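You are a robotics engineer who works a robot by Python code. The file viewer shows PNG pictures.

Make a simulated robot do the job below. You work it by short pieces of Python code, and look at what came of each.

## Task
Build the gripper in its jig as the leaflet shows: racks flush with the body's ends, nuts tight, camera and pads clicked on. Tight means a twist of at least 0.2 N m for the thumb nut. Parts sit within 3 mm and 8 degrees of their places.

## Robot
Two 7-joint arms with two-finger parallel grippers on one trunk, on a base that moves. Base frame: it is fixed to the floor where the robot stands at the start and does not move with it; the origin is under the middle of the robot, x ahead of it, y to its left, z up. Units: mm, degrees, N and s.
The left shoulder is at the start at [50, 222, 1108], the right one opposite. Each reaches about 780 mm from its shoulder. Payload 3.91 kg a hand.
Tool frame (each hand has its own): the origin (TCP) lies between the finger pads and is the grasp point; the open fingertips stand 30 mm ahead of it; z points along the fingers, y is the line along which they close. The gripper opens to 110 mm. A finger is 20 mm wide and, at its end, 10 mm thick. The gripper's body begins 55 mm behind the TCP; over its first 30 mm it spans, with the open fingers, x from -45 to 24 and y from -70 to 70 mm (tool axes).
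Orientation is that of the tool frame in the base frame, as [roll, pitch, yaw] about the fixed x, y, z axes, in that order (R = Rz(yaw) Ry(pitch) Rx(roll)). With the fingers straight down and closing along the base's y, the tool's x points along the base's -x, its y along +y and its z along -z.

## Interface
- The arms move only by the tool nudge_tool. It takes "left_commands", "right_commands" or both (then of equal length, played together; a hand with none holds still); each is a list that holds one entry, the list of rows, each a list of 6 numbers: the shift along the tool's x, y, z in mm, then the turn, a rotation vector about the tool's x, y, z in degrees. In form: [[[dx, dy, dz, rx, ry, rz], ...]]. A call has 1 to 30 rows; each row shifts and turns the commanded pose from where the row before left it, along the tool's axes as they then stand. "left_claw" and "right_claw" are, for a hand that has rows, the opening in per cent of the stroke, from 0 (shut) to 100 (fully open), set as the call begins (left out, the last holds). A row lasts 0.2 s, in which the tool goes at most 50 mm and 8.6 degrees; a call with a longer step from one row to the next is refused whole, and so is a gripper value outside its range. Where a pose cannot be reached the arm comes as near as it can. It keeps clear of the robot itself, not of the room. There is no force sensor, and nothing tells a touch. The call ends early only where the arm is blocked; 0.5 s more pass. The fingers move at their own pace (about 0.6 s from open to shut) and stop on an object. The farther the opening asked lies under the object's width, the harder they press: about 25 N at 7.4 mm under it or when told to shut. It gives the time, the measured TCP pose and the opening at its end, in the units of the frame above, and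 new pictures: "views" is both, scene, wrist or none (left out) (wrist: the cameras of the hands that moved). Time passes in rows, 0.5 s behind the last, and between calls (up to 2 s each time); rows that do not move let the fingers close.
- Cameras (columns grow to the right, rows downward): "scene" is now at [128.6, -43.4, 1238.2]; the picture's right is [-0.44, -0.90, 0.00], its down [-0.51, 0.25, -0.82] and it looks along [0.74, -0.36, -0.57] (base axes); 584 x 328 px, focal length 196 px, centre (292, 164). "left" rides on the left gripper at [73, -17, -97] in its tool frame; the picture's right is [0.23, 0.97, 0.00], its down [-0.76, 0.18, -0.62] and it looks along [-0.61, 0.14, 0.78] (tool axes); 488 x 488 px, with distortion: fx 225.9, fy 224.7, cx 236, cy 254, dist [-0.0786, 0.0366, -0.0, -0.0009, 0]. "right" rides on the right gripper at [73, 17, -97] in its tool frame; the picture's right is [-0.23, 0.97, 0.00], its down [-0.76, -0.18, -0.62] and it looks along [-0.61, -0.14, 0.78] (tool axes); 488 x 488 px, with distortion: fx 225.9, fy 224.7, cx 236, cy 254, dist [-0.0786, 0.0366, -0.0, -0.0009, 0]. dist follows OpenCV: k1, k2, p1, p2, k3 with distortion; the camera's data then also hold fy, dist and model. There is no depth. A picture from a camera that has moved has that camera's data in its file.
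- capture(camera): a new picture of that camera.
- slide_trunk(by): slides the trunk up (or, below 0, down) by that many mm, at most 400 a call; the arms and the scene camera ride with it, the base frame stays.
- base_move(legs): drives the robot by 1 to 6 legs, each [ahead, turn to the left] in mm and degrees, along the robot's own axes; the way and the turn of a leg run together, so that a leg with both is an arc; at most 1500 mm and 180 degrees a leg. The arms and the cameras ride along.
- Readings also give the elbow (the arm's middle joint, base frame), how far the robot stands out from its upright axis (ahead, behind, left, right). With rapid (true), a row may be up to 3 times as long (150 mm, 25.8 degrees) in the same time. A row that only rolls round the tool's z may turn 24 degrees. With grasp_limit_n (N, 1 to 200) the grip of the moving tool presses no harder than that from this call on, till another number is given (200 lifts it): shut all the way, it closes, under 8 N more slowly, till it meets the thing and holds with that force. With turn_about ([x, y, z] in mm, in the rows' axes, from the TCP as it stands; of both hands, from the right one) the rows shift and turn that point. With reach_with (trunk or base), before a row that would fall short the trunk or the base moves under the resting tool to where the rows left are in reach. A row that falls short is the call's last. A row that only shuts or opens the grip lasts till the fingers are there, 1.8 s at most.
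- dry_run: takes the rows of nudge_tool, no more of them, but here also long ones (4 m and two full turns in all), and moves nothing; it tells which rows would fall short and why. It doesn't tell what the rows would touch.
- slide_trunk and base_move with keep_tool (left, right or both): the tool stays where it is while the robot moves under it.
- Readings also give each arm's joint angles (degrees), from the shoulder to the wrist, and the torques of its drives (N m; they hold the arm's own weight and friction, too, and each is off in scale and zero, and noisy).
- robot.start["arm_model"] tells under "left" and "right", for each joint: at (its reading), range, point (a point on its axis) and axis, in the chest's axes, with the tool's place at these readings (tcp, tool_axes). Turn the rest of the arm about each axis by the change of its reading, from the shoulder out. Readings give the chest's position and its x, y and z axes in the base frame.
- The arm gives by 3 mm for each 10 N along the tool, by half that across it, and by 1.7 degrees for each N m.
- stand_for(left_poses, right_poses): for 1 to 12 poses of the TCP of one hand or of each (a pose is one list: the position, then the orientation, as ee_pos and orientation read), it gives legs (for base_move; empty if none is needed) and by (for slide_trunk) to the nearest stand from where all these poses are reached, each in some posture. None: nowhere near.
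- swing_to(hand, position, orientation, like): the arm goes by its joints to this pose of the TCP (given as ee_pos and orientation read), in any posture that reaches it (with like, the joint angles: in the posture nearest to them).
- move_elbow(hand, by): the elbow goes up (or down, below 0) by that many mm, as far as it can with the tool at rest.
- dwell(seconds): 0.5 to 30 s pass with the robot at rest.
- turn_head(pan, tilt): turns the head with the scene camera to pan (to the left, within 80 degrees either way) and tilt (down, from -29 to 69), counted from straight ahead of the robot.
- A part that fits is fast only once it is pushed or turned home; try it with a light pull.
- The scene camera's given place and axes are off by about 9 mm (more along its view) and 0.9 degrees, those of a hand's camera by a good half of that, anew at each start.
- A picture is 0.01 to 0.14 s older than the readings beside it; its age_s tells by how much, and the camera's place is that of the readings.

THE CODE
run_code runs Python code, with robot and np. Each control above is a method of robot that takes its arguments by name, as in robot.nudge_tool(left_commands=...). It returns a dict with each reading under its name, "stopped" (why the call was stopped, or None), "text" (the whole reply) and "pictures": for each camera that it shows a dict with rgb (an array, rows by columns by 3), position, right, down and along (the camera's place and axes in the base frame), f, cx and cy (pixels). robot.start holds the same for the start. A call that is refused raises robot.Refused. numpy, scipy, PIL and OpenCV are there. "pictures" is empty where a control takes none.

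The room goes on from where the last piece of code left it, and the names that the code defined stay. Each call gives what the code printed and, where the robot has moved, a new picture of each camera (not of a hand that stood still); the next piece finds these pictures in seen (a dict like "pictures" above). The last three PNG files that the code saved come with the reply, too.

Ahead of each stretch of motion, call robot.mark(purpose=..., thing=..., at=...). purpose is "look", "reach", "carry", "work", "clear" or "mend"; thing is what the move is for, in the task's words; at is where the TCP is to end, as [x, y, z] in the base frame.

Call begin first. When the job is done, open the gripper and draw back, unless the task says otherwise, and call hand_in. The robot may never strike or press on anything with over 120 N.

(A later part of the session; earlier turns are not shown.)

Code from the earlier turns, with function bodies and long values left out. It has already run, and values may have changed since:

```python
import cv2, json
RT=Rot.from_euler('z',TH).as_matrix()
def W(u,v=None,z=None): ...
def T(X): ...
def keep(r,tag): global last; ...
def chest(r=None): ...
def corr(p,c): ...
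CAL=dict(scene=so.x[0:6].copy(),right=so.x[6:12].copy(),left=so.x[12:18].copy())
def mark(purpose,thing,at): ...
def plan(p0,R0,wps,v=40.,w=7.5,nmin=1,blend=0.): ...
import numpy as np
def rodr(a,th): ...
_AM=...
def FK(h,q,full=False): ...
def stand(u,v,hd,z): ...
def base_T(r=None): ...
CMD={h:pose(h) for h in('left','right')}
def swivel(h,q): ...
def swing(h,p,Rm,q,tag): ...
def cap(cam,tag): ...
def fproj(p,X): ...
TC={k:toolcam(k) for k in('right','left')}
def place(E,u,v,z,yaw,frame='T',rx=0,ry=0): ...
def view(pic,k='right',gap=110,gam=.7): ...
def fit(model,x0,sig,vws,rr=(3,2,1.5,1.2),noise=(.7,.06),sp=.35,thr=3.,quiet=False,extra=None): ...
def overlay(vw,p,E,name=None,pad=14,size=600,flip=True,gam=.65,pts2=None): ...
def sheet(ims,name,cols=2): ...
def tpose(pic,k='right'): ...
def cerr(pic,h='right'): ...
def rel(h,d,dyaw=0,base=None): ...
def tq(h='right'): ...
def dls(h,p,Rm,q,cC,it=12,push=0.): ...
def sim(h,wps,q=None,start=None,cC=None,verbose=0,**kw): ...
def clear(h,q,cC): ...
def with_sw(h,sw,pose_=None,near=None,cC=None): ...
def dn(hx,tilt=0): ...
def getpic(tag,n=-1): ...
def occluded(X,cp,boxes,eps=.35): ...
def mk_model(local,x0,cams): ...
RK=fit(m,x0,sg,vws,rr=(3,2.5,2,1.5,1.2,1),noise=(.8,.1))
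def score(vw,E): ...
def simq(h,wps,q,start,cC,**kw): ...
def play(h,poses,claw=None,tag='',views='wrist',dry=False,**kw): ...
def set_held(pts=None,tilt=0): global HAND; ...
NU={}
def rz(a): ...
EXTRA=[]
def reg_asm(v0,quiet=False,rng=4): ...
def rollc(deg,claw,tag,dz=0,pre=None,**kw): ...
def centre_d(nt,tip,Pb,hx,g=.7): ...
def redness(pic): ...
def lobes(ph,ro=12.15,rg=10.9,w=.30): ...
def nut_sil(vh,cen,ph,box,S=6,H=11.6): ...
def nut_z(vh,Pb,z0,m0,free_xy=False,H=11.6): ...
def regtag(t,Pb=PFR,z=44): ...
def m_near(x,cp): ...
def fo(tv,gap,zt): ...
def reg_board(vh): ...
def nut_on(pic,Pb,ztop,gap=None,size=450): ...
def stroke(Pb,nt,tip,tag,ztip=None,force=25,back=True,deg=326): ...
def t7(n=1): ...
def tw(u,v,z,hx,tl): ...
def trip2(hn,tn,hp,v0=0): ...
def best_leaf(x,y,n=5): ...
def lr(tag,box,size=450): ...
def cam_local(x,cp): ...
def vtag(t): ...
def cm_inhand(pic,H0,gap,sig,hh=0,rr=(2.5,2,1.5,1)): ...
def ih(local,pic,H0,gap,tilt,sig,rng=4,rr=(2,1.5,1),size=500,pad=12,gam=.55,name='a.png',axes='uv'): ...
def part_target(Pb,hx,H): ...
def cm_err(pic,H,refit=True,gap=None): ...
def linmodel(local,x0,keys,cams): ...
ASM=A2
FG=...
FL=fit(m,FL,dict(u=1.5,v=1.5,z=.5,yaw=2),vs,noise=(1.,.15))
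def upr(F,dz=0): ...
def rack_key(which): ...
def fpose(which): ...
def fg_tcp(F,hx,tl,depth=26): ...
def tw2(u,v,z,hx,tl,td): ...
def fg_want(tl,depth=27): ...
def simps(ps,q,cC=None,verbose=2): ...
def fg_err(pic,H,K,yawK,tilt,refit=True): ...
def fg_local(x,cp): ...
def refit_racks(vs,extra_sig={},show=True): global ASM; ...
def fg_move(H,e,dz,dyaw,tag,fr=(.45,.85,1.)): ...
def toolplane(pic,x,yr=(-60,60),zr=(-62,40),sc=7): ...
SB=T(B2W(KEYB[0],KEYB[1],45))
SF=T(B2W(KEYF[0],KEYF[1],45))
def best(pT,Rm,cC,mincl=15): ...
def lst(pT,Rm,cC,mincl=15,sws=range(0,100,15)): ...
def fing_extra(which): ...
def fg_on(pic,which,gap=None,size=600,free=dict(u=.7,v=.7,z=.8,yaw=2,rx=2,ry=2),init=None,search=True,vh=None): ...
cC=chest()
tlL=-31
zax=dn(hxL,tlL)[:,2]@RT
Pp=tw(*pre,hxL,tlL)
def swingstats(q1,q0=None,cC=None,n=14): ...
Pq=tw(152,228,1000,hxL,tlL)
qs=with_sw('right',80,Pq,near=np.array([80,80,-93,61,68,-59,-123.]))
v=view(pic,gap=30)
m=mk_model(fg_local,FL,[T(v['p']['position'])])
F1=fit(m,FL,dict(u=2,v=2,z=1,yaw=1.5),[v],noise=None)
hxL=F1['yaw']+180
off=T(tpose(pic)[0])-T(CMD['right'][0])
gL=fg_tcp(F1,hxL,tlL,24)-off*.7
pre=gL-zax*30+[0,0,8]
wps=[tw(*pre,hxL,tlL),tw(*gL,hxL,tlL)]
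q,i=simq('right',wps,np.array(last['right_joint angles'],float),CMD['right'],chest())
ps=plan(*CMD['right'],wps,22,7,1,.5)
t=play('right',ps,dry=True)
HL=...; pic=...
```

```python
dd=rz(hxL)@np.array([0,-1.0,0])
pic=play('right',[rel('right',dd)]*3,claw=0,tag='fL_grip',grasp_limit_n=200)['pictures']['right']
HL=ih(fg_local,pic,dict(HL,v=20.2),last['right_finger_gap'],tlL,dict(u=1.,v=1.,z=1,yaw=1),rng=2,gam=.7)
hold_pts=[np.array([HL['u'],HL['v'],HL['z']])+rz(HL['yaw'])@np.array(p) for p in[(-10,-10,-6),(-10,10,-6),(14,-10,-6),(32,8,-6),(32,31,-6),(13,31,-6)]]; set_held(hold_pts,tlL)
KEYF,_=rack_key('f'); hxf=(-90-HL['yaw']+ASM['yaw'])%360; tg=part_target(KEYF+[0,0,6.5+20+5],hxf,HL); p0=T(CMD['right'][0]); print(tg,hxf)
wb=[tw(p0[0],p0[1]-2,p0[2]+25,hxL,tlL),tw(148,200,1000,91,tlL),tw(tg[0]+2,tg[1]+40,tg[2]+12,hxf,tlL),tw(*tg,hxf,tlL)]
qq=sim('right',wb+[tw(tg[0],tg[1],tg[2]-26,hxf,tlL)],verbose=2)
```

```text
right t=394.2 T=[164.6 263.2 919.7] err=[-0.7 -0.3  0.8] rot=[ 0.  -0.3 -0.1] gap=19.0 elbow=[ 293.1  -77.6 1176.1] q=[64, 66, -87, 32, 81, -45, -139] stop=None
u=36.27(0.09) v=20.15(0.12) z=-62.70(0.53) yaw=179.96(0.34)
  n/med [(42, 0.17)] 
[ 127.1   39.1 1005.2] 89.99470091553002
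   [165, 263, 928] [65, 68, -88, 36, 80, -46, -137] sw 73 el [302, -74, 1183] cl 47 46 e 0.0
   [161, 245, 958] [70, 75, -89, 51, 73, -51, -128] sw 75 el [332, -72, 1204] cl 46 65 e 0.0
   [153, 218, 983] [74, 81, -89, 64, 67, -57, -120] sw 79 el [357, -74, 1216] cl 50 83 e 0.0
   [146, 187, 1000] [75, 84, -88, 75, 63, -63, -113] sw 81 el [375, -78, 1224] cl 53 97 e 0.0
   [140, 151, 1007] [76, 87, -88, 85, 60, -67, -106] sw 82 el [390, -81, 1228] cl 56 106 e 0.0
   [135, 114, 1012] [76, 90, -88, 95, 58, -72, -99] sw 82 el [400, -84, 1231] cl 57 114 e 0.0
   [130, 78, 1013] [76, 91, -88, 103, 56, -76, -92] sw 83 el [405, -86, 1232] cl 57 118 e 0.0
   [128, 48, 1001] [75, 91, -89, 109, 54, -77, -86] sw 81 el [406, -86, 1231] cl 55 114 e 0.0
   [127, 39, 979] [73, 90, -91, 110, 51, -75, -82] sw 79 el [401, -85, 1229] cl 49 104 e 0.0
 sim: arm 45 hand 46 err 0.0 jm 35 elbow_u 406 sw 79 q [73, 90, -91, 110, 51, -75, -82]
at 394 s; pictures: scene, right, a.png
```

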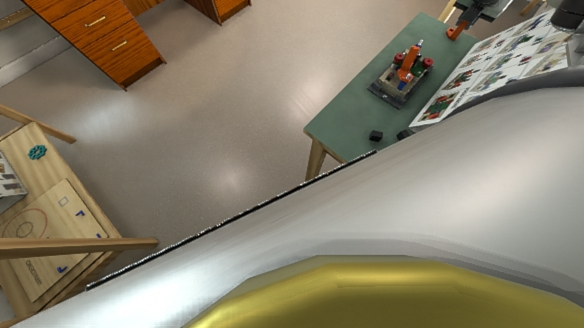

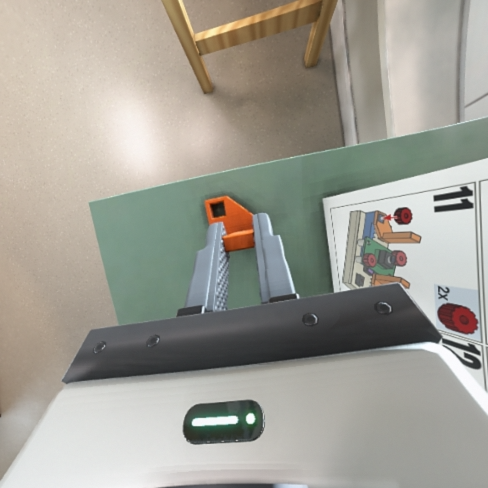

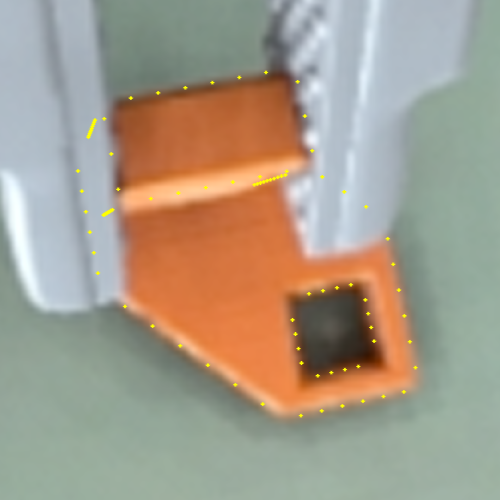

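```python
mark('carry','finger',W(tg[0],tg[1],tg[2]-25))
ps=plan(*CMD['right'],wb,36,7,1,.7); print([T(p).round().astype(int).tolist() for p,_ in ps]); t=play('right',ps,dry=True)
if 'every row' in t:
    pic=play('right',ps,tag='fL_hover')['pictures']['right']; HL2,e,h,yw=fg_err(pic,HL,KEYF,-90,tlL)
```

```text
[[165, 261, 935], [160, 242, 961], [153, 217, 984], [147, 189, 1000], [141, 156, 1006], [136, 122, 1011], [131, 89, 1014], [128, 56, 1010], [127, 39, 1005]]
every row is in reach
right t=396.5 T=[ 125.1   38.5 1006.7] err=[-2.  -0.6  1.5] rot=[ 0.3  0.1 -0. ] gap=19.0 elbow=[ 406.   -87.2 1232.9] q=[71, 91, -84, 111, 54, -79, -85] stop=None
u=36.10(0.08) v=20.11(0.11) z=-62.83(0.35) yaw=180.04(0.30)
  n/med [(41, 0.24)] 
u=125.61(0.20) v=8.76(0.13) z=883.71(0.88) yaw=0.03(0.16)
  n/med [(22, 0.13)] 
err [2.35, -0.57] foot over head 25.34 yaw -0.05 lean [-0.09, -0.09] tcp-cmd [-2.57, 0.59, 0.57]
at 396 s; pictures: scene, right, a.png
```

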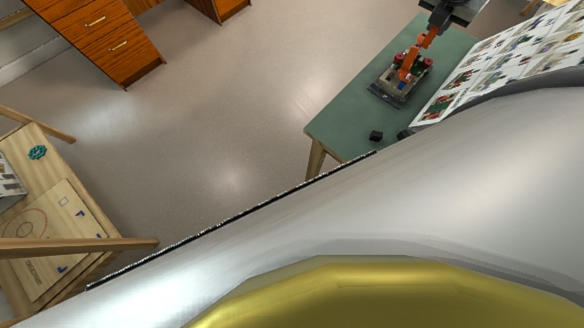

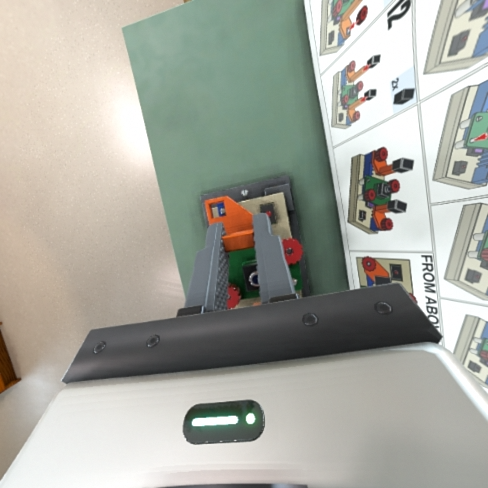

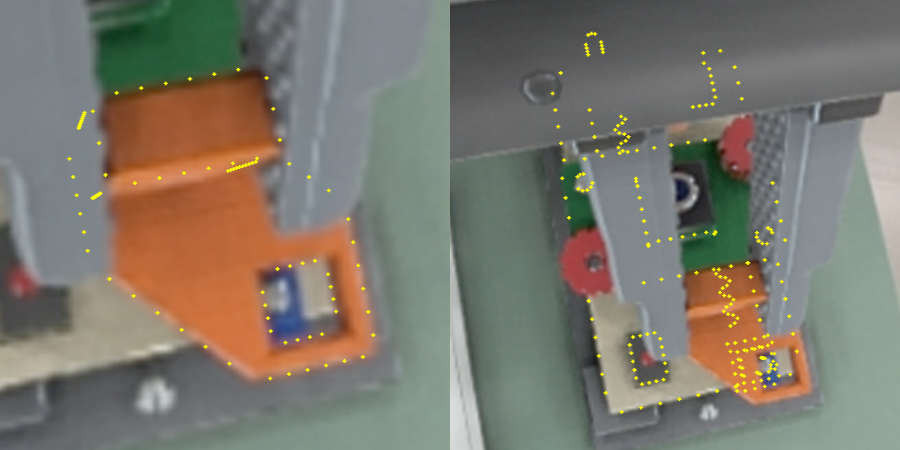

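```python
HL.update(u=36.15,v=20.13,z=-62.8,yaw=180.0)
pic=fg_move(HL,e,-16.5,0,'fL_s1',fr=(.25,.7,1.)); _,e,h,yw=fg_err(pic,HL,KEYF,-90,tlL)
def stud_in_hole(pic,H,tilt,h,name='b.png'):
    """ortho view at the stud top's height, in the held finger's frame (hole centre in the middle)"""
    M=(RT.T@dn(0,tilt)); tc_=corr(TC['right'],CAL['right']); sc=22; half=14; ims=[]
    for dz in (0,RK['sz']-RK['hz']-h-FG['t']):
        a,b=np.meshgrid(np.arange(-half,half,1/sc)+.5/sc,-(np.arange(-half,half,1/sc)+.5/sc)); L=np.stack([a,b,np.full(a.shape,dz)],-1)@rz(H['yaw']).T+[H['u'],H['v'],H['z']]
        uv=fproj(tc_,L@M)-.5; im=cv2.remap((255*(pic['rgb']/255.)**.7).astype(np.uint8),uv[...,0].astype(np.float32),uv[...,1].astype(np.float32),cv2.INTER_CUBIC); n=im.shape[0]//2
        if dz==0: cv2.rectangle(im,(n-int(6.2*sc),)*2,(n+int(6.2*sc),)*2,(255,255,0),1)
        else: cv2.circle(im,(n,n),3*sc,(255,255,0),1)
        ims.append(im)
    sheet(ims,name)
stud_in_hole(pic,HL,tlL,h)
```

```text
right t=397.5 T=[129.3  39.2 990. ] err=[-0.2  0.7  1.3] rot=[ 0.3  0.1 -0. ] gap=19.0 elbow=[ 402.4  -86.6 1230.5] q=[69, 91, -86, 110, 52, -76, -83] stop=None
u=35.99(0.08) v=19.85(0.11) z=-62.93(0.35) yaw=179.65(0.35)
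  n/med [(38, 0.21)] 
u=125.62(0.22) v=10.68(0.13) z=882.56(0.71) yaw=-0.07(0.18)
  n/med [(26, 0.32)] 
err [-1.65, 0.65] foot over head 9.51 yaw -0.41 lean [-0.08, -0.11] tcp-cmd [-1.16, 0.02, 1.32]
at 397 s; pictures: scene, right, a.png, b.png
```

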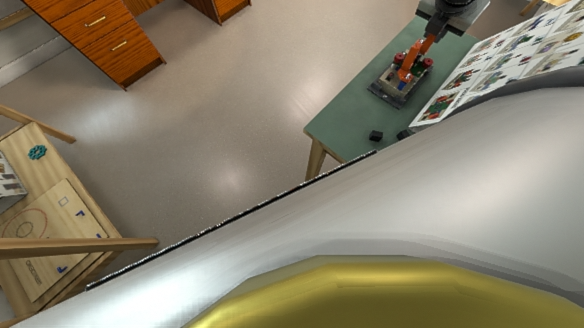

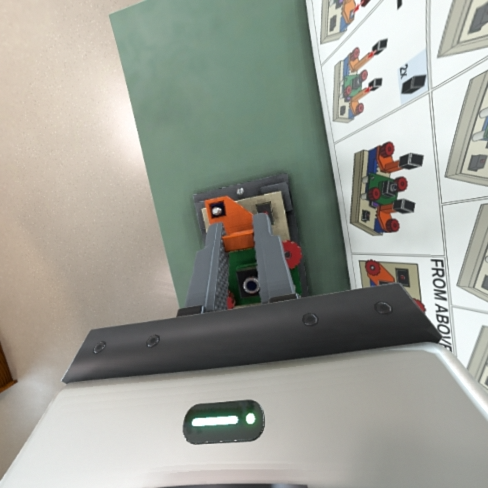

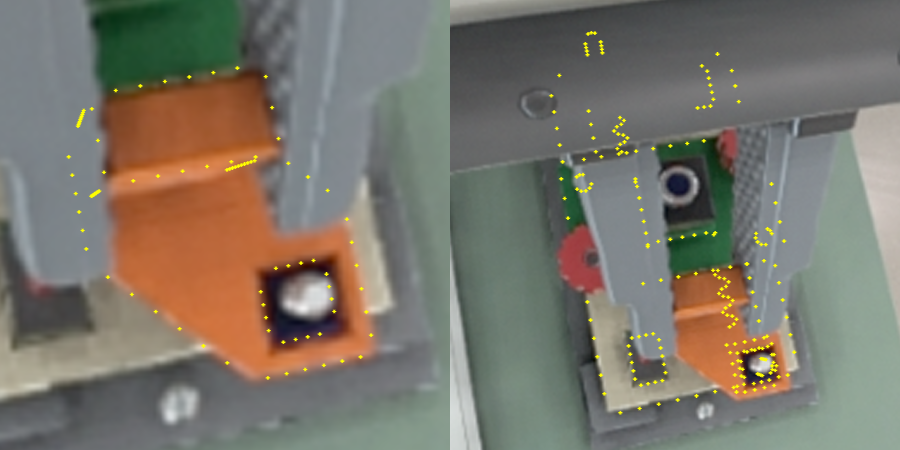

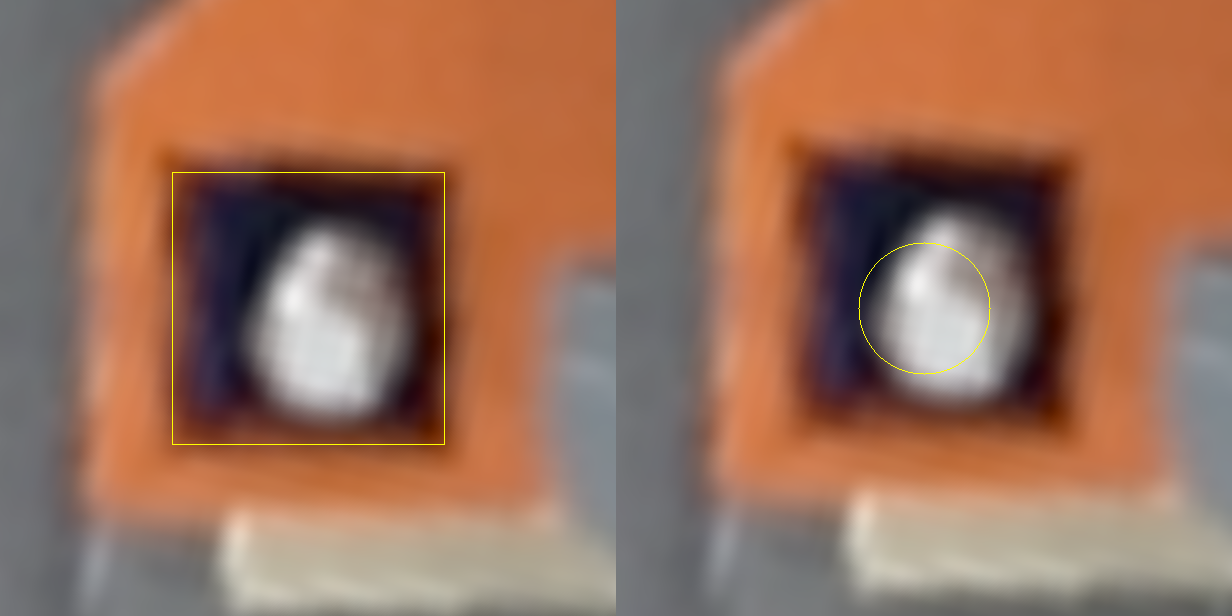

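```python
pic=fg_move(HL,np.array([-1.2,-.6]),-2.6,0,'fL_s2',fr=(.5,1.)); _,e,h,yw=fg_err(pic,HL,KEYF,-90,tlL); stud_in_hole(pic,HL,tlL,6.8)
```

```text
right t=398.2 T=[127.7  38.  986.7] err=[-0.6  0.1  0.6] rot=[ 0.3  0.1 -0. ] gap=19.0 elbow=[ 403.2  -85.2 1230.5] q=[69, 90, -86, 110, 52, -76, -83] stop=None
u=36.10(0.09) v=19.63(0.12) z=-63.00(0.36) yaw=179.93(0.36)
  n/med [(38, 0.27)] 
u=125.82(0.18) v=9.60(0.12) z=882.83(0.62) yaw=0.05(0.16)
  n/med [(25, 0.19)] 
err [-1.31, -0.33] foot over head 5.6 yaw -0.22 lean [0.01, -0.06] tcp-cmd [-0.47, 1.53, 0.09]
at 398 s; pictures: scene, a.png, b.png
```

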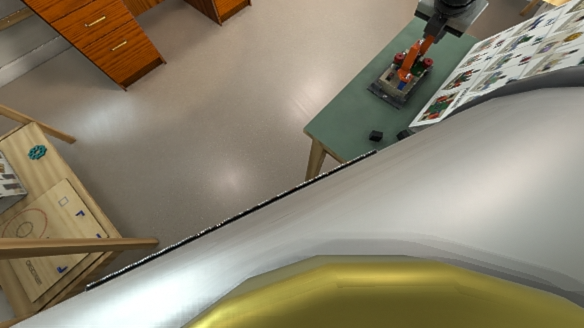

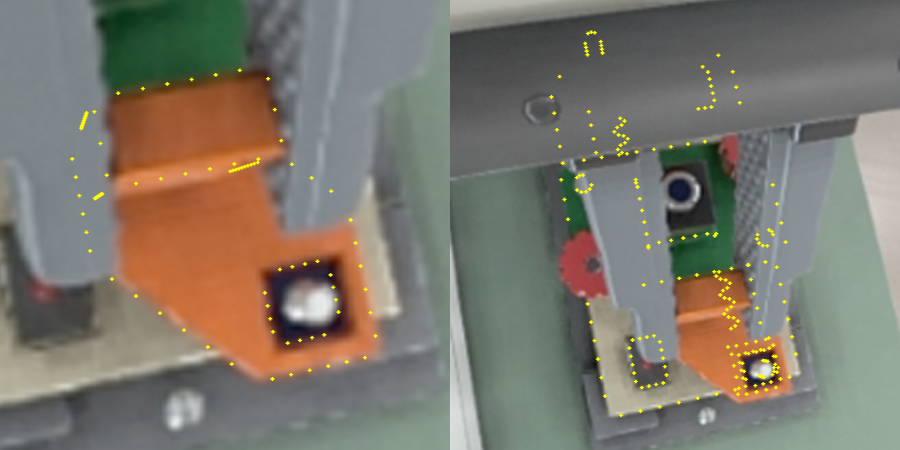

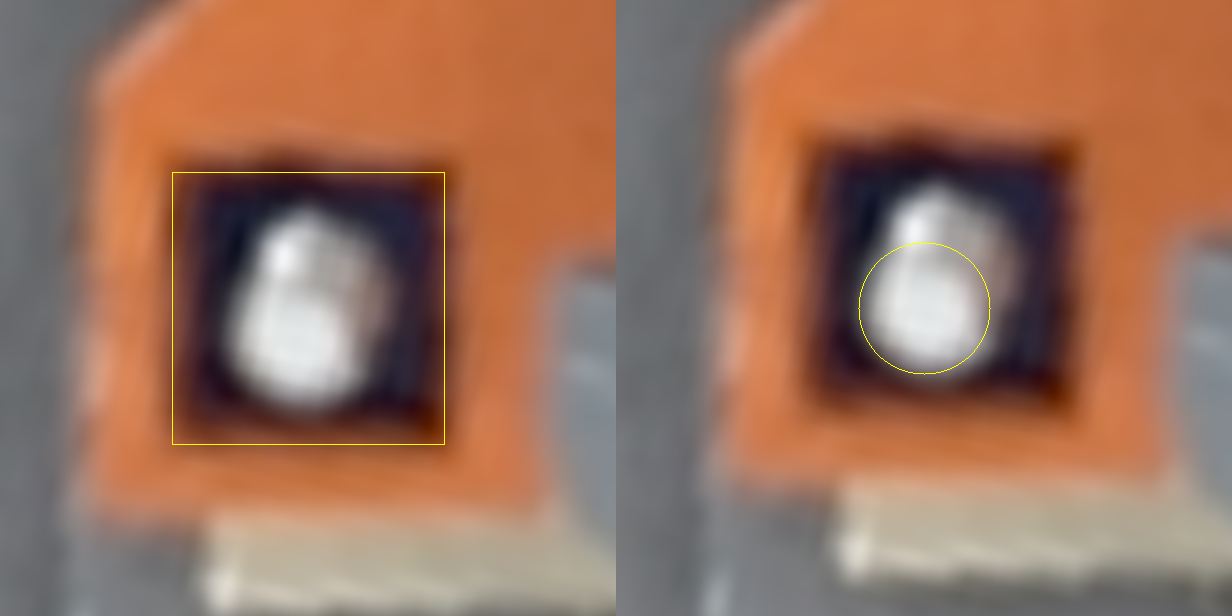

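```python
pic=fg_move(HL,np.array([-.2,-.1]),-4.5,0,'fL_in1',fr=(.4,.75,1.)); tq(); _,e,h,yw=fg_err(pic,HL,KEYF,-90,tlL); stud_in_hole(pic,HL,tlL,2)
```

```text
right t=399.1 T=[128.   37.4 982.3] err=[ 0.  -0.4  0.7] rot=[0.3 0.2 0. ] gap=19.0 elbow=[ 401.5  -86.3 1225.8] q=[68, 90, -86, 110, 51, -75, -82] stop=None
  torques [5.26, 6.0, 4.27, 0.39, -0.53, -0.01, 0.01]
u=36.16(0.09) v=19.72(0.12) z=-63.17(0.36) yaw=181.58(0.30)
  n/med [(40, 0.38)] 
u=125.09(0.17) v=9.11(0.12) z=885.95(0.68) yaw=-0.04(0.16)
  n/med [(27, 0.22)] 
err [-0.74, -0.31] foot over head -0.86 yaw 1.48 lean [0.01, -0.12] tcp-cmd [-0.72, 1.5, -1.74]
at 399 s; pictures: scene, right, a.png, b.png
```

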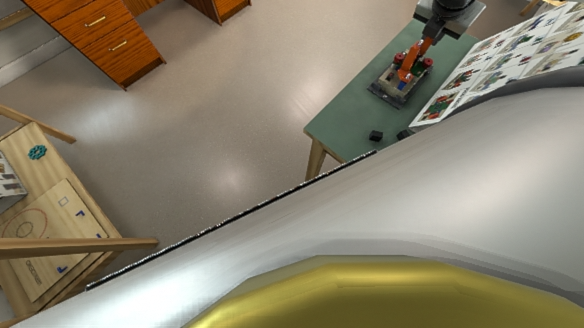

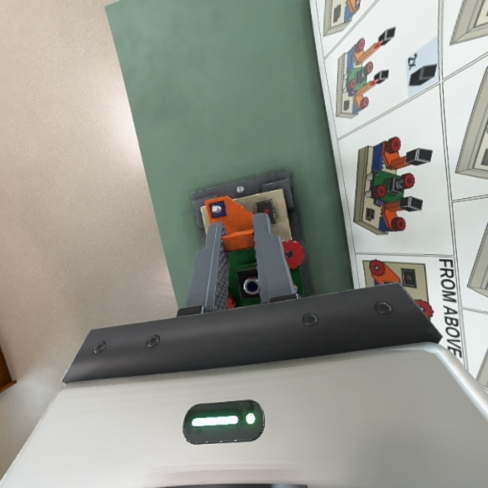

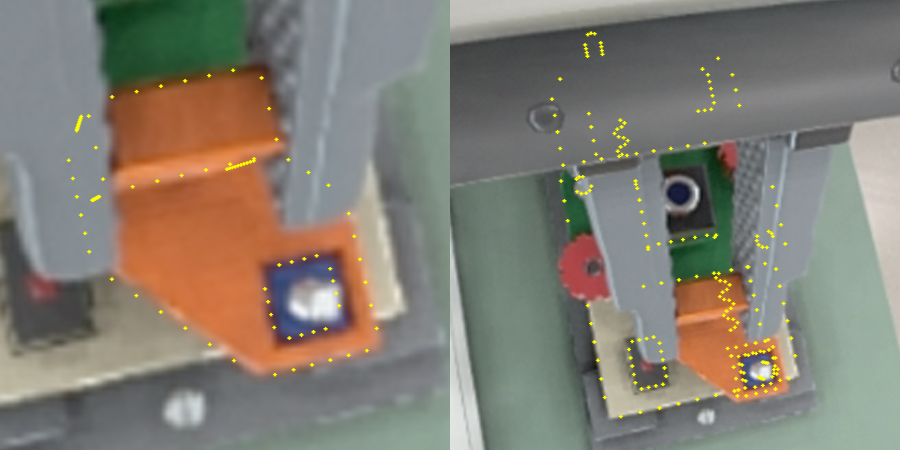

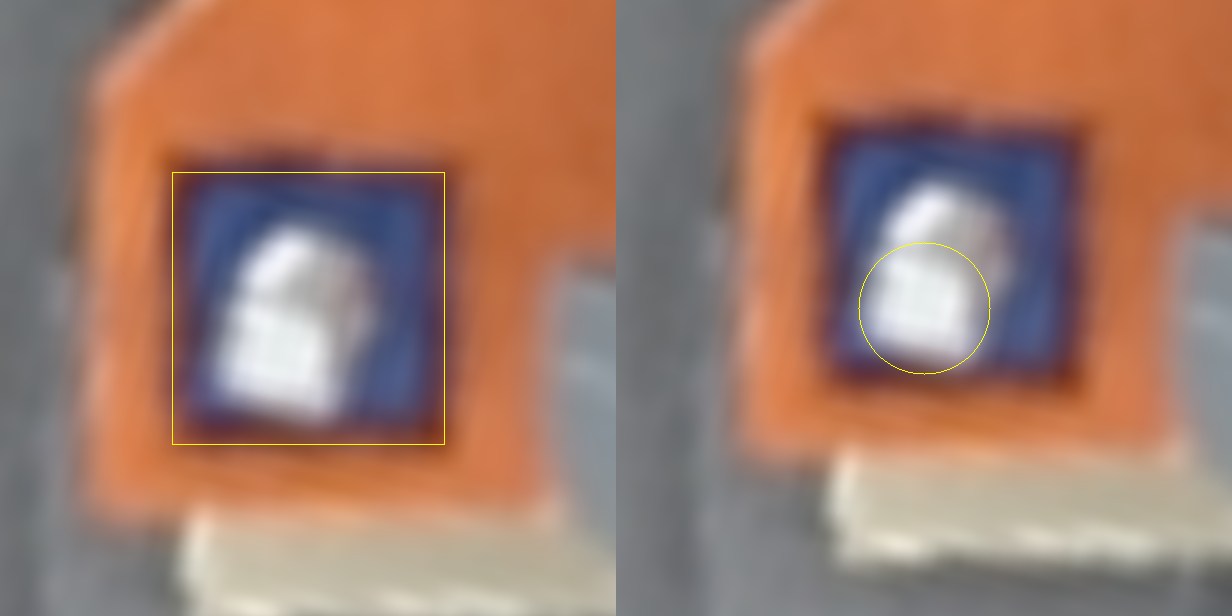

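```python
pic=fg_move(HL,np.array([0,0]),-3.3,0,'fL_in2',fr=(.55,1.)); tq(); _,e,h,yw=fg_err(pic,HL,KEYF,-90,tlL); stud_in_hole(pic,HL,tlL,0)
```

```text
right t=399.7 T=[128.4  37.3 982. ] err=[ 0.4 -0.5  3.7] rot=[0.5 0.3 0. ] gap=19.0 elbow=[ 404.9  -87.6 1228.2] q=[68, 90, -86, 110, 51, -75, -82] stop=None
  torques [3.08, 5.89, 2.82, 0.19, -0.09, 0.03, -0.02]
u=35.91(0.08) v=19.76(0.12) z=-62.88(0.35) yaw=179.54(0.34)
  n/med [(34, 0.21)] 
u=125.98(0.19) v=7.67(0.12) z=885.42(0.67) yaw=0.09(0.16)
  n/med [(23, 0.27)] 
err [-0.8, -0.41] foot over head -0.92 yaw -0.63 lean [0.31, -0.41] tcp-cmd [-0.3, 1.47, 0.92]
at 400 s; pictures: scene, a.png, b.png
```

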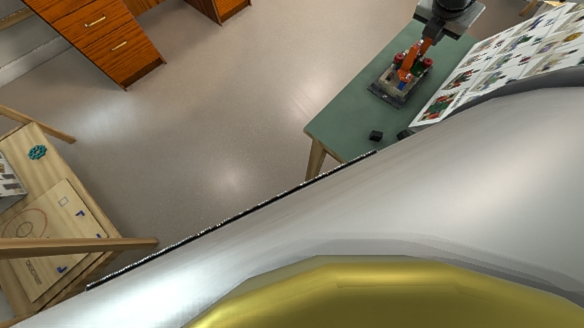

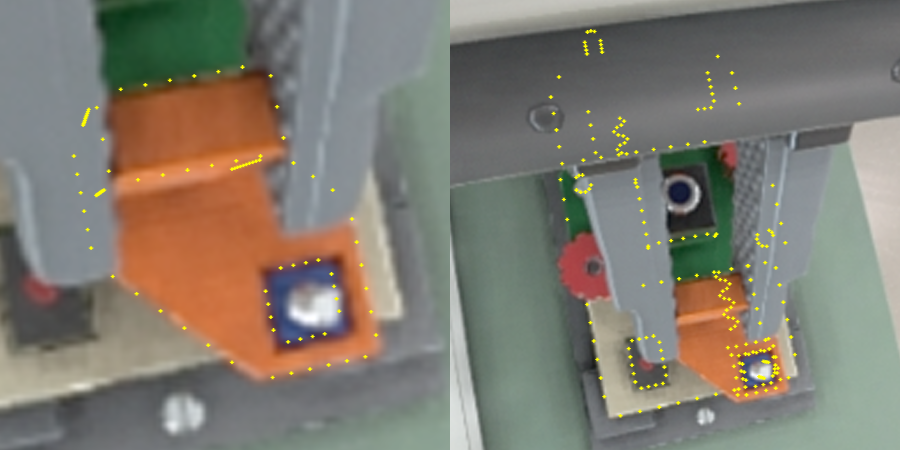

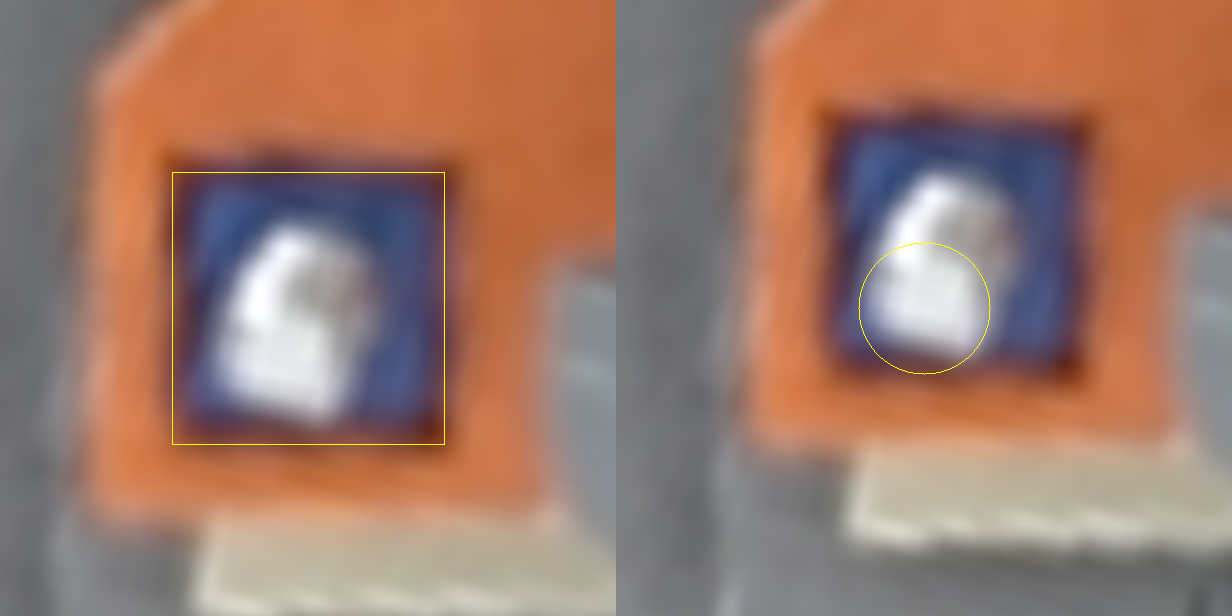

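```python
set_held(); b0=base_T(); print(b0,chest()[0],NU['n3'],NU['n4'])
def ngrasp(nm,hx,tl,depth=4,zt=29.5): return np.array([NU[nm]['u'],NU[nm]['v'],NU[nm]['z']-depth])-(dn(hx,tl)@np.array([-1.4,0,zt]))@RT
def search_nut(nm,cC,tls,hxs,sws=range(0,110,10),top=2):
    for tl in tls:
        oo=[]
        for hx in hxs:
            for m_,sw,a,b,q in lst(ngrasp(nm,hx,tl),dn(hx,tl),cC,mincl=12,sws=sws): oo.append((min(m_,a,b+8,q[3]-8),hx,sw,a,b,q))
        if oo: print('  ',nm,tl,sorted(oo,reverse=True)[:top])
for z in (1233,1190,1150):
    cC=stand(*b0,z); print(z)
    search_nut('n3',cC,(-14,-18,-22),range(30,106,15)); search_nut('n4',cC,(-28,-32,-36,-40),range(45,125,15))
```

```text
(np.float64(268.6241519293487), np.float64(-594.9049629984929), np.float64(157.66571189976105)) [ 503.6 -876.7 1235.7] {'z': np.float64(864.4461029117543), 'yaw': np.float64(0.0), 'ro': np.float64(11.555034063856173), 'ri': np.float64(3.1867972565835316), 'H': np.float64(11.762779288043214), 'u': np.float64(506.7348334694358), 'v': np.float64(209.26627760296975)} {'z': np.float64(864.3591750160924), 'yaw': np.float64(0.0), 'ro': np.float64(11.74857333170298), 'ri': np.float64(3.180820274507412), 'H': np.float64(11.579832991228999), 'u': np.float64(473.3965264573842), 'v': np.float64(268.6651017183552)}
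1233
   n3 -18 [(26, 60, 90, 27, 21, [-38, 70, 35, 34, 75, -59, -146]), (24, 60, 80, 32, 21, [-42, 72, 29, 34, 84, -56, -145])]
   n3 -22 [(27, 60, 100, 36, 26, [-39, 64, 45, 43, 60, -60, -140]), (25, 45, 80, 25, 22, [-41, 72, 27, 38, 74, -57, -121])]
   n4 -32 [(7, 90, 40, 12, 26, [-20, 80, -32, 25, 145, -30, 165]), (3, 90, 50, 14, 26, [-25, 78, -17, 25, 133, -32, 169])]
   n4 -36 [(6, 90, 30, 21, 24, [-38, 83, -24, 34, 158, -20, 162]), (3, 90, 40, 25, 24, [-43, 81, -9, 34, 142, -22, 169])]
   n4 -40 [(17, 105, 90, 18, 31, [-32, 66, 29, 25, 111, -35, 140]), (17, 105, 80, 20, 31, [-34, 68, 22, 25, 122, -33, 138])]
1190
   n3 -14 [(16, 60, 30, 24, 16, [61, 94, -122, 32, 141, -52, -156]), (14, 60, 80, 16, 16, [-52, 76, 40, 32, 89, -64, -149])]
   n3 -18 [(26, 60, 40, 37, 21, [67, 99, -118, 42, 123, -46, -146]), (23, 60, 30, 32, 21, [45, 98, -106, 42, 135, -44, -149])]
   n3 -22 [(34, 60, 40, 38, 26, [61, 102, -113, 50, 115, -41, -137]), (31, 60, 30, 33, 26, [41, 101, -102, 50, 127, -37, -141])]
   n4 -32 [(15, 75, 80, 15, 9, [-48, 74, 35, 40, 78, -44, -149]), (14, 75, 90, 14, 9, [-42, 71, 38, 40, 69, -47, -151])]
   n4 -36 [(20, 105, 90, 25, 32, [-46, 69, 43, 33, 102, -42, 152]), (19, 105, 100, 24, 32, [-40, 67, 48, 33, 92, -45, 153])]
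   n4 -40 [(19, 105, 100, 25, 31, [-44, 63, 51, 38, 92, -40, 153]), (19, 105, 0, 19, 31, [-10, 92, -80, 38, -130, -30, 104])]
1150
   n3 -14 [(19, 60, 70, 19, 16, [95, 103, -117, 37, 99, -64, -147]), (18, 105, 60, 18, 10, [91, 102, -121, 30, 124, -62, 154])]
   n3 -18 [(29, 60, 70, 36, 21, [90, 107, -112, 46, 93, -60, -140]), (29, 60, 60, 35, 21, [77, 105, -109, 46, 103, -56, -141])]
   n3 -22 [(34, 60, 70, 48, 26, [89, 110, -111, 54, 87, -57, -133]), (34, 60, 60, 47, 26, [76, 108, -107, 54, 96, -52, -134])]
   n4 -32 [(17, 75, 100, 25, 9, [-47, 70, 54, 46, 62, -55, -151]), (17, 75, 60, 17, 9, [85, 102, -117, 46, 96, -40, -147])]
   n4 -36 [(21, 105, 60, 31, 32, [94, 106, -126, 40, 132, -36, 151]), (19, 105, 50, 27, 32, [84, 104, -125, 40, 145, -33, 147])]
   n4 -40 [(22, 105, 60, 25, 31, [93, 109, -125, 45, 134, -30, 150]), (18, 105, 10, 18, 31, [20, 100, -100, 45, -145, -28, 110])]
at 400 s; pictures: none, as the robot has not moved
```

```python
qn=np.array(last['right_joint angles'],float); p0=T(CMD['right'][0]); zc=chest()[0][2]
up1=tw(p0[0],p0[1]-22,1050,hxf,tlL)
q1,i=simq('right',[up1],qn,CMD['right'],chest()); print(q1.round(),i)
for z in (1165,1150):
    q=q1.copy()
    for zz in np.linspace(zc,z,12): q,e_=dls('right',*up1,q,stand(*b0,zz),8,push=1.)
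    cC=stand(*b0,z); print('trunk',z,q.round(),round(swivel('right',q)),clear('right',q,cC)[:2])
    g3=ngrasp('n3',60,-20); 
    W3=[tw(215,30,1180,75,-30),tw(425,50,1185,65,-28),tw(480,90,1100,60,-22),tw(g3[0]-8,g3[1]-14,g3[2]+60,60,-20),tw(*g3,60,-20)]
    q3=sim('right',W3,q=q,start=up1,cC=cC,verbose=4)
    for nm,S in(('b',SB),('f',SF)): print('  nut',nm,[(a[1],a[0],a[2],a[4]) for a in lst(S+[0,0,30],dn(0,0),cC,sws=range(0,100,15))])
```

```text
[ 74.  93. -80. 117.  57. -87. -86.] {'arm': 52, 'hand': 107, 'err': np.float64(0.0), 'jm': 28, 'j6': 76, 'j4': 117, 'dq': 3, 'sw': 86}
trunk 1165 [ 81.  92. -72. 116.  63. -98. -92.] 95 (np.float64(5.814667558350365), np.float64(137.82338833803308))
   [134, 17, 1058] [82, 93, -71, 116, 64, -100, -93] sw 96 el [416, -93, 1171] cl 7 137 e 0.0
   [178, 24, 1124] [88, 95, -63, 114, 68, -113, -96] sw 105 el [427, -98, 1174] cl 14 129 e 0.0
   [230, 31, 1177] [52, 107, -25, 109, 78, -112, -96] sw 99 el [461, -123, 1227] cl 68 109 e 0.0
   [307, 39, 1182] [59, 123, -38, 109, 85, -102, -103] sw 91 el [517, -180, 1258] cl 29 48 e 0.0
   [387, 46, 1184] [66, 133, -47, 106, 86, -99, -113] sw 92 el [550, -222, 1254] cl -4 42 e 0.0
   [446, 65, 1152] [71, 136, -58, 100, 84, -94, -119] sw 92 el [563, -237, 1239] cl -17 42 e 0.0
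   [479, 98, 1089] [75, 132, -70, 90, 82, -87, -123] sw 89 el [561, -224, 1220] cl -15 23 e 0.0
   [487, 140, 1022] [78, 125, -82, 79, 80, -77, -126] sw 85 el [544, -193, 1199] cl 2 12 e 0.0
   [494, 182, 954] [83, 115, -96, 63, 83, -67, -131] sw 78 el [513, -155, 1176] cl 33 32 e 0.0
   [502, 202, 889] [91, 107, -116, 49, 93, -56, -137] sw 67 el [482, -129, 1155] cl 43 23 e 0.0
 sim: arm -18 hand 12 err 0.0 jm 0 elbow_u 564 sw 67 q [91, 107, -116, 49, 93, -56, -137]
  nut b [(15, 1, 127, [-23, 146, -29, 114, 151, -32, -39]), (30, 12, 127, [-15, 135, -25, 114, 130, -41, -22]), (45, 23, 120, [-8, 124, -23, 114, 115, -51, -13]), (60, 34, 82, [3, 113, -23, 114, 105, -63, -7]), (75, 39, 38, [23, 102, -34, 114, 96, -76, -5])]
  nut f [(15, 3, 127, [-41, 137, -19, 75, 161, -51, -54]), (30, 18, 123, [-38, 129, -10, 75, 143, -56, -44]), (45, 27, 97, [-37, 120, 1, 75, 127, -62, -36]), (60, 26, 66, [-40, 111, 16, 75, 113, -70, -31]), (75, 11, 32, [-55, 103, 43, 75, 101, -79, -28])]
trunk 1150 [  83.   92.  -70.  116.   64. -101.  -94.] 97 (np.float64(-8.417315662030653), np.float64(137.82336628990706))
   [134, 17, 1058] [83, 92, -69, 116, 65, -102, -94] sw 98 el [413, -92, 1156] cl -7 137 e 0.0
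   [178, 24, 1124] [79, 94, -52, 112, 68, -115, -97] sw 106 el [422, -96, 1163] cl 2 129 e 0.0
   [230, 31, 1177] [43, 111, -18, 107, 82, -109, -97] sw 94 el [463, -131, 1236] cl 74 109 e 0.0
   [307, 39, 1182] [55, 124, -34, 107, 87, -102, -104] sw 90 el [514, -183, 1254] cl 32 48 e 0.0
   [387, 46, 1184] [64, 133, -44, 104, 87, -99, -114] sw 92 el [547, -223, 1248] cl -1 42 e 0.0
   [446, 65, 1152] [69, 135, -55, 98, 85, -95, -120] sw 92 el [560, -236, 1232] cl -14 42 e 0.0
   [479, 98, 1089] [73, 132, -67, 89, 83, -88, -123] sw 89 el [559, -223, 1212] cl -13 23 e 0.0
   [487, 140, 1022] [76, 125, -79, 79, 81, -79, -126] sw 85 el [543, -193, 1190] cl 3 12 e 0.0
   [494, 182, 954] [81, 116, -92, 63, 83, -69, -132] sw 79 el [514, -157, 1167] cl 32 32 e 0.0
   [502, 202, 889] [88, 108, -111, 50, 92, -58, -137] sw 69 el [486, -132, 1146] cl 42 23 e 0.0
 sim: arm -15 hand 12 err 0.0 jm 0 elbow_u 561 sw 69 q [88, 108, -111, 50, 92, -58, -137]
  nut b [(30, 10, 127, [-13, 137, -26, 114, 132, -42, -24]), (45, 21, 115, [-5, 126, -23, 114, 118, -53, -14]), (60, 33, 76, [4, 114, -23, 114, 107, -65, -8]), (75, 38, 32, [22, 103, -31, 114, 98, -77, -5])]
  nut f [(15, 3, 127, [-39, 138, -20, 75, 161, -53, -54]), (30, 17, 116, [-36, 130, -11, 75, 144, -57, -44]), (45, 26, 89, [-34, 121, 0, 75, 128, -64, -37]), (60, 29, 58, [-37, 112, 14, 75, 114, -72, -31]), (75, 16, 24, [-50, 104, 38, 75, 102, -81, -29])]
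at 400 s; pictures: none, as the robot has not moved
```

```python
cH=chest(); DZ=-78
A=tw(205,30,1172,75,-28)
for sw in (30,45):
    qa=with_sw('right',sw,A,near=np.array([10,135,-20,110,110,-85,-100.])); print('sw',sw,qa.round() if qa is not None else None)
    if qa is None: continue
    print(swingstats(qa,q1))
    WB_=[tw(400,45,1182,65,-25),tw(478,85,1150,60,-20)]
    qb=sim('right',WB_,q=qa,start=A,cC=cH,verbose=4)
    cL=stand(*b0,zc+DZ); Bs=(WB_[-1][0]+[0,0,DZ],WB_[-1][1]); print('  after trunk',clear('right',qb,cL))
    g3=ngrasp('n3',60,-20)
    q3=sim('right',[tw(g3[0]-6,g3[1]-12,g3[2]+60,60,-20),tw(*g3,60,-20)],q=qb,start=Bs,cC=cL,verbose=3)
```

```text
sw 30 None
sw 45 [ 13. 138. -30. 114. 101. -63. -88.]
(68, 57, 1046, 75)
   [215, 31, 1172] [15, 137, -32, 114, 100, -63, -89] sw 46 el [422, -192, 1445] cl 124 120 e 0.0
   [291, 37, 1176] [30, 140, -47, 115, 99, -65, -96] sw 52 el [476, -220, 1431] cl 70 55 e 0.0
   [368, 43, 1180] [44, 143, -59, 113, 97, -69, -105] sw 60 el [519, -248, 1406] cl 27 45 e 0.0
   [438, 64, 1167] [54, 141, -68, 103, 96, -72, -115] sw 67 el [545, -251, 1371] cl 1 40 e 0.0
   [478, 85, 1150] [58, 138, -73, 93, 96, -73, -122] sw 70 el [549, -240, 1351] cl -3 47 e 0.0
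 sim: arm -3 hand 32 err 0.0 jm 4 elbow_u 549 sw 70 q [58, 138, -73, 93, 96, -73, -122]
  after trunk (np.float64(-2.870264808000343), np.float64(21.518816989736308), array([ 548.9, -239.6, 1272.9]))
   [479, 91, 1065] [59, 137, -74, 92, 95, -72, -122] sw 70 el [548, -234, 1269] cl -2 22 e 0.0
   [485, 127, 1022] [60, 129, -80, 82, 94, -67, -124] sw 68 el [536, -202, 1247] cl 10 11 e 0.0
   [492, 163, 980] [63, 121, -86, 71, 94, -63, -129] sw 66 el [518, -169, 1221] cl 28 32 e 0.0
   [498, 191, 934] [66, 112, -95, 58, 98, -57, -134] sw 62 el [494, -141, 1193] cl 39 28 e 0.0
   [502, 202, 889] [71, 106, -108, 50, 105, -51, -138] sw 54 el [474, -124, 1172] cl 42 23 e 0.0
 sim: arm -2 hand 11 err 0.0 jm 10 elbow_u 548 sw 54 q [71, 106, -108, 50, 105, -51, -138]
at 400 s; pictures: none, as the robot has not moved
```

```python
def chain(wps,q,start,cC):
    ps=plan(*start,wps,30,6,1,1.0); ma=mh=mj=m6=1e9; me=0; rg=_AM['right']['rg']
    for p_,R_ in ps:
        q,e=dls('right',p_,R_,q,cC,5,push=1.); a,b,E=clear('right',q,cC); ma=min(ma,a); mh=min(mh,b); me=max(me,e); mj=min(mj,np.minimum(q-rg[:,0],rg[:,1]-q)[[0,1,2,4,5,6]].min()); m6=min(m6,abs(q[5]))
    return q,np.array([ma,mh,mj,m6,-me])
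g3=ngrasp('n3',60,-20); res=[]
for vA,v1,tl in [(90,140,-22),(120,170,-22),(150,190,-20),(120,170,-12),(150,200,-30)]:
  for sw in (30,45,60):
    A=tw(235,vA,1175,75,tl); qa=with_sw('right',sw,A,near=np.array([10,125,-20,90,110,-75,-100.]))
    if qa is None: continue
    st=swingstats(qa,q1); WB_=[tw(400,v1,1180,65,tl),tw(497,v1+10,1150,60,-20)]
    qb,m1=chain(WB_,qa,A,cH); cL=stand(*b0,zc+DZ); Bs=(WB_[-1][0]+[0,0,DZ],WB_[-1][1])
    q3,m2=chain([tw(g3[0],g3[1]-8,g3[2]+60,60,-20),tw(*g3,60,-20)],qb,Bs,cL)
    print(vA,v1,tl,sw,qa.round().astype(int).tolist(),st,m1.round().tolist(),m2.round().tolist(),q3.round().astype(int).tolist())
```

```text
90 140 -22 30 [2, 143, -40, 97, 125, -52, -114] (68, 3, 1025, 115) [65.0, 28.0, 5.0, 53.0, -0.0] [36.0, 23.0, 17.0, 43.0, -0.0] [39, 104, -96, 50, 126, -43, -143]
90 140 -22 45 [11, 134, -36, 97, 112, -62, -108] (68, 29, 1036, 89) [55.0, 28.0, 12.0, 61.0, -0.0] [38.0, 23.0, 18.0, 45.0, -0.0] [45, 104, -98, 50, 122, -45, -142]
90 140 -22 60 [21, 125, -33, 97, 100, -73, -105] (68, 55, 1046, 63) [38.0, 28.0, 17.0, 67.0, -0.0] [39.0, 23.0, 20.0, 47.0, -0.0] [56, 105, -103, 50, 115, -47, -140]
120 170 -22 30 [-2, 140, -39, 89, 127, -53, -119] (66, -4, 1021, 123) [72.0, 28.0, 8.0, 54.0, -0.0] [34.0, 23.0, 22.0, 42.0, -0.0] [32, 104, -93, 50, 131, -42, -145]
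120 170 -22 45 [7, 131, -34, 89, 113, -62, -113] (68, 23, 1033, 95) [71.0, 28.0, 16.0, 62.0, -0.0] [37.0, 23.0, 24.0, 44.0, -0.0] [42, 104, -97, 50, 125, -44, -142]
120 170 -22 60 [16, 123, -30, 89, 101, -72, -109] (68, 50, 1044, 68) [57.0, 28.0, 22.0, 68.0, -0.0] [40.0, 23.0, 25.0, 46.0, -0.0] [53, 104, -101, 50, 117, -46, -140]
150 190 -20 30 [-7, 136, -36, 78, 132, -57, -126] (59, -1, 1016, 133) [72.0, 28.0, 12.0, 57.0, -0.0] [31.0, 23.0, 24.0, 41.0, -0.0] [26, 104, -90, 50, 136, -41, -146]
150 190 -20 45 [0, 128, -30, 78, 117, -65, -120] (68, 14, 1029, 104) [72.0, 28.0, 19.0, 65.0, -0.0] [36.0, 23.0, 28.0, 43.0, -0.0] [39, 104, -95, 50, 127, -43, -143]
150 190 -20 60 [8, 120, -25, 78, 104, -73, -117] (68, 42, 1042, 75) [72.0, 28.0, 26.0, 70.0, -0.0] [40.0, 23.0, 29.0, 46.0, -0.0] [50, 104, -100, 50, 119, -46, -141]
120 170 -12 30 [-5, 137, -38, 79, 139, -62, -131] (57, 1, 1016, 135) [72.0, 28.0, 11.0, 57.0, -0.0] [31.0, 23.0, 21.0, 40.0, -0.0] [23, 104, -89, 50, 138, -40, -147]
120 170 -12 45 [3, 129, -32, 79, 125, -69, -123] (68, 12, 1028, 107) [72.0, 28.0, 18.0, 62.0, -0.0] [35.0, 23.0, 23.0, 43.0, -0.0] [37, 104, -95, 50, 128, -43, -143]
120 170 -12 60 [11, 121, -27, 79, 112, -78, -119] (68, 39, 1041, 79) [61.0, 28.0, 24.0, 67.0, -0.0] [39.0, 23.0, 25.0, 45.0, -0.0] [49, 104, -100, 50, 120, -45, -141]
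150 200 -30 30 [-4, 138, -37, 87, 117, -49, -112] (67, -3, 1022, 121) [72.0, 28.0, 10.0, 49.0, -0.0] [34.0, 23.0, 25.0, 42.0, -0.0] [33, 104, -93, 50, 131, -42, -144]
150 200 -30 45 [4, 130, -32, 87, 103, -59, -108] (68, 25, 1034, 92) [72.0, 28.0, 18.0, 58.0, -0.0] [37.0, 23.0, 27.0, 44.0, -0.0] [43, 104, -97, 50, 124, -44, -142]
150 200 -30 60 [13, 121, -29, 87, 92, -69, -106] (68, 53, 1045, 65) [72.0, 28.0, 24.0, 64.0, -0.0] [40.0, 23.0, 29.0, 46.0, -0.0] [52, 104, -101, 50, 118, -46, -140]
at 400 s; pictures: none, as the robot has not moved
```

```python
mark('clear','finger',up1[0])
ps=[rel('right',[0,0,2.5]),rel('right',[0,0,3.5]),rel('right',[0,-6,18]),rel('right',[0,-16,46]),rel('right',[0,-22,71])]
pic=play('right',ps,claw=42/1.1,tag='fL_off',grasp_limit_n=25)['pictures']['right']
EXTRA.append(fing_extra('f'))
Ff1=fg_on(pic,'f'); sheet([fg_on.img,overlay(fg_on.vh,fg_on.vh['p'],reg_asm.E,None,size=600)],'a.png'); print(fg_on.vh['d'])
```

```text
right t=401.1 T=[ 128.4   14.9 1048.2] err=[ 0.3 -1.  -1.1] rot=[ 0.2 -0.   0. ] gap=42.0 elbow=[ 416.9  -88.5 1238.1] q=[73, 93, -78, 118, 57, -87, -85] stop=None
u=108.46(0.13) v=74.31(0.13) z=917.30(0.65) yaw=-91.79(0.30) rx=4.59(0.20) ry=0.04(0.33)
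  n/med [(77, 0.22)] 
finger f offset [1.51, -1.08, -0.29, -1.79, 4.59, 0.04]
[-0.3 -0.  -0.3 -0. ]
at 401 s; pictures: scene, right, a.png
```

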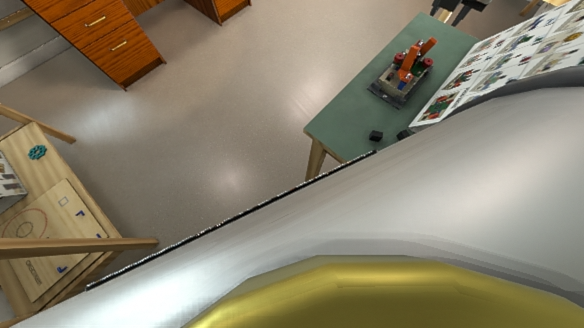

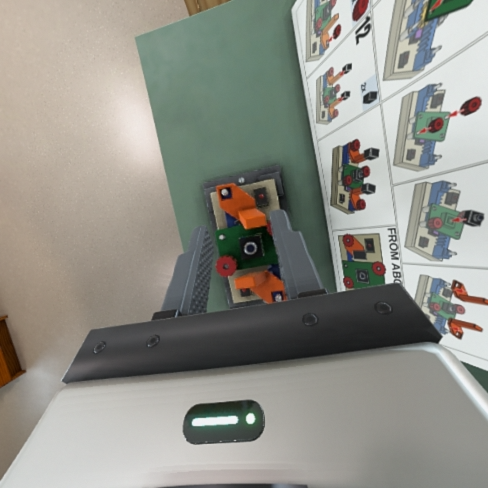

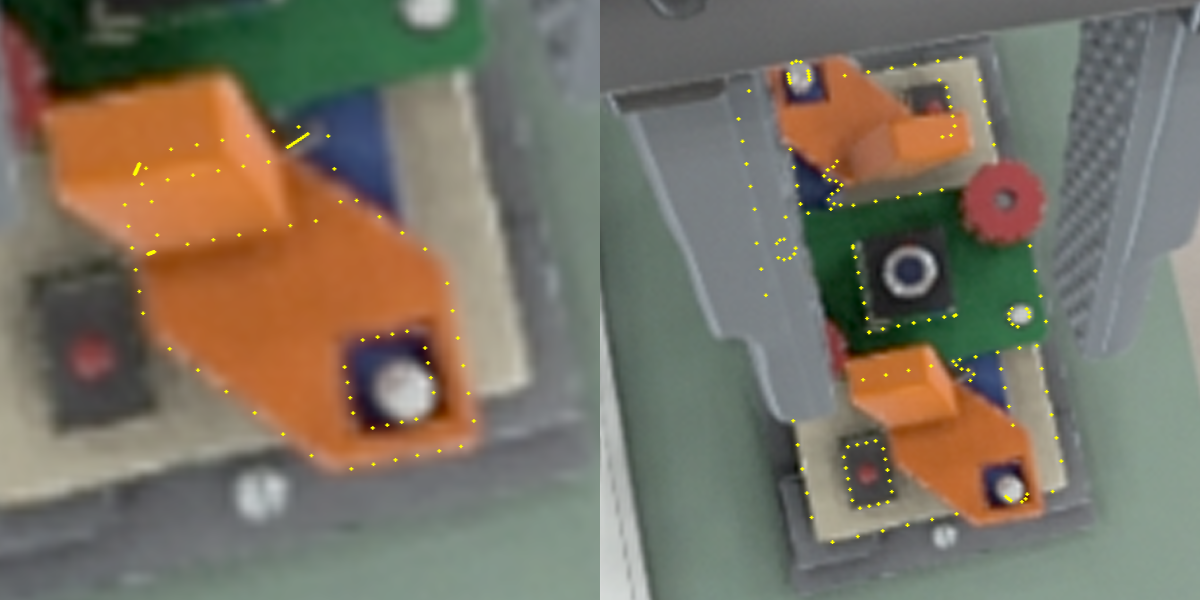

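```python
def Mtilt(x): return rodr(np.array([1.,0,0]),np.radians(x['rx']))@rodr(np.array([0,1.,0]),np.radians(x['ry']))@rz(x['yaw'])
def fg_on(pics,which,size=500,free=dict(u=.7,v=.7,z=.8,yaw=2,rx=2,ry=2),init=None,search=True):
    F0=dict(fpose(which),rx=0,ry=0); vhs=pics if isinstance(pics,list) else [reg_asm(view(pics,gap=last['right_finger_gap']),quiet=True)]
    def mk(F):
        Es=[]
        for vh in vhs:
            cp=Mtilt(F).T@(T(vh['p']['position'])-[F['u'],F['v'],F['z']]); E,B_=fg_local(F,cp); Es.append(E[~occluded(E[:,:3],cp,B_)])
        return lambda x,i=0:place(Es[i],x['u'],x['v'],x['z'],x['yaw'],rx=x['rx'],ry=x['ry'])
    F1=dict(F0,**(init or {})); s_=-1 if which=='b' else 1
    if search:
        c=[]
        for a in np.arange(0,12,.8):
            for b in np.arange(0,12,.8):
                F=dict(F1,rx=s_*a,ry=s_*b,z=F0['z']+.15*(a+b)); m=mk(F); c.append((sum(score(vh,m(F,i)) for i,vh in enumerate(vhs)),s_*a,s_*b,F['z']))
        _,a,b,z=max(c); F1.update(rx=a,ry=b,z=z)
    m=mk(F1); F=fit(m,F1,free,vhs,noise=None,rr=(2,1.5,1)); fg_on.imgs=[overlay(vh,vh['p'],m(F,i),None,size=size) for i,vh in enumerate(vhs)]; fg_on.vh=vhs[0]
    print('finger',which,'offset',[round(float(F[k]-F0[k]),2) for k in('u','v','z','yaw','rx','ry')]); return F
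vh=fg_on.vh if hasattr(fg_on,'vh') else reg_asm(view(pic,gap=42),quiet=True)
Ff1=fg_on([vh],'f'); ims=fg_on.imgs
vb=[reg_asm(view(getpic(t),gap=30),quiet=True) for t in('fB_off','base8')]+[vh]
Fb1=fg_on(vb,'b'); sheet(ims+fg_on.imgs,'a.png')
```

```text
u=108.46(0.16) v=74.02(0.16) z=920.40(0.69) yaw=-90.87(0.35) rx=8.85(0.27) ry=5.40(0.25)
  n/med [(69, 0.26)] 
finger f offset [1.52, -1.36, 2.81, -0.87, 8.85, 5.4]
u=144.25(0.07) v=-55.09(0.07) z=920.92(0.25) yaw=89.55(0.21) rx=-8.55(0.12) ry=-7.94(0.15)
  n/med [(92, 0.34), (88, 0.43), (53, 0.21)] 
finger b offset [-0.65, 0.78, 3.33, -0.45, -8.55, -7.94]
at 401 s; pictures: a.png
```

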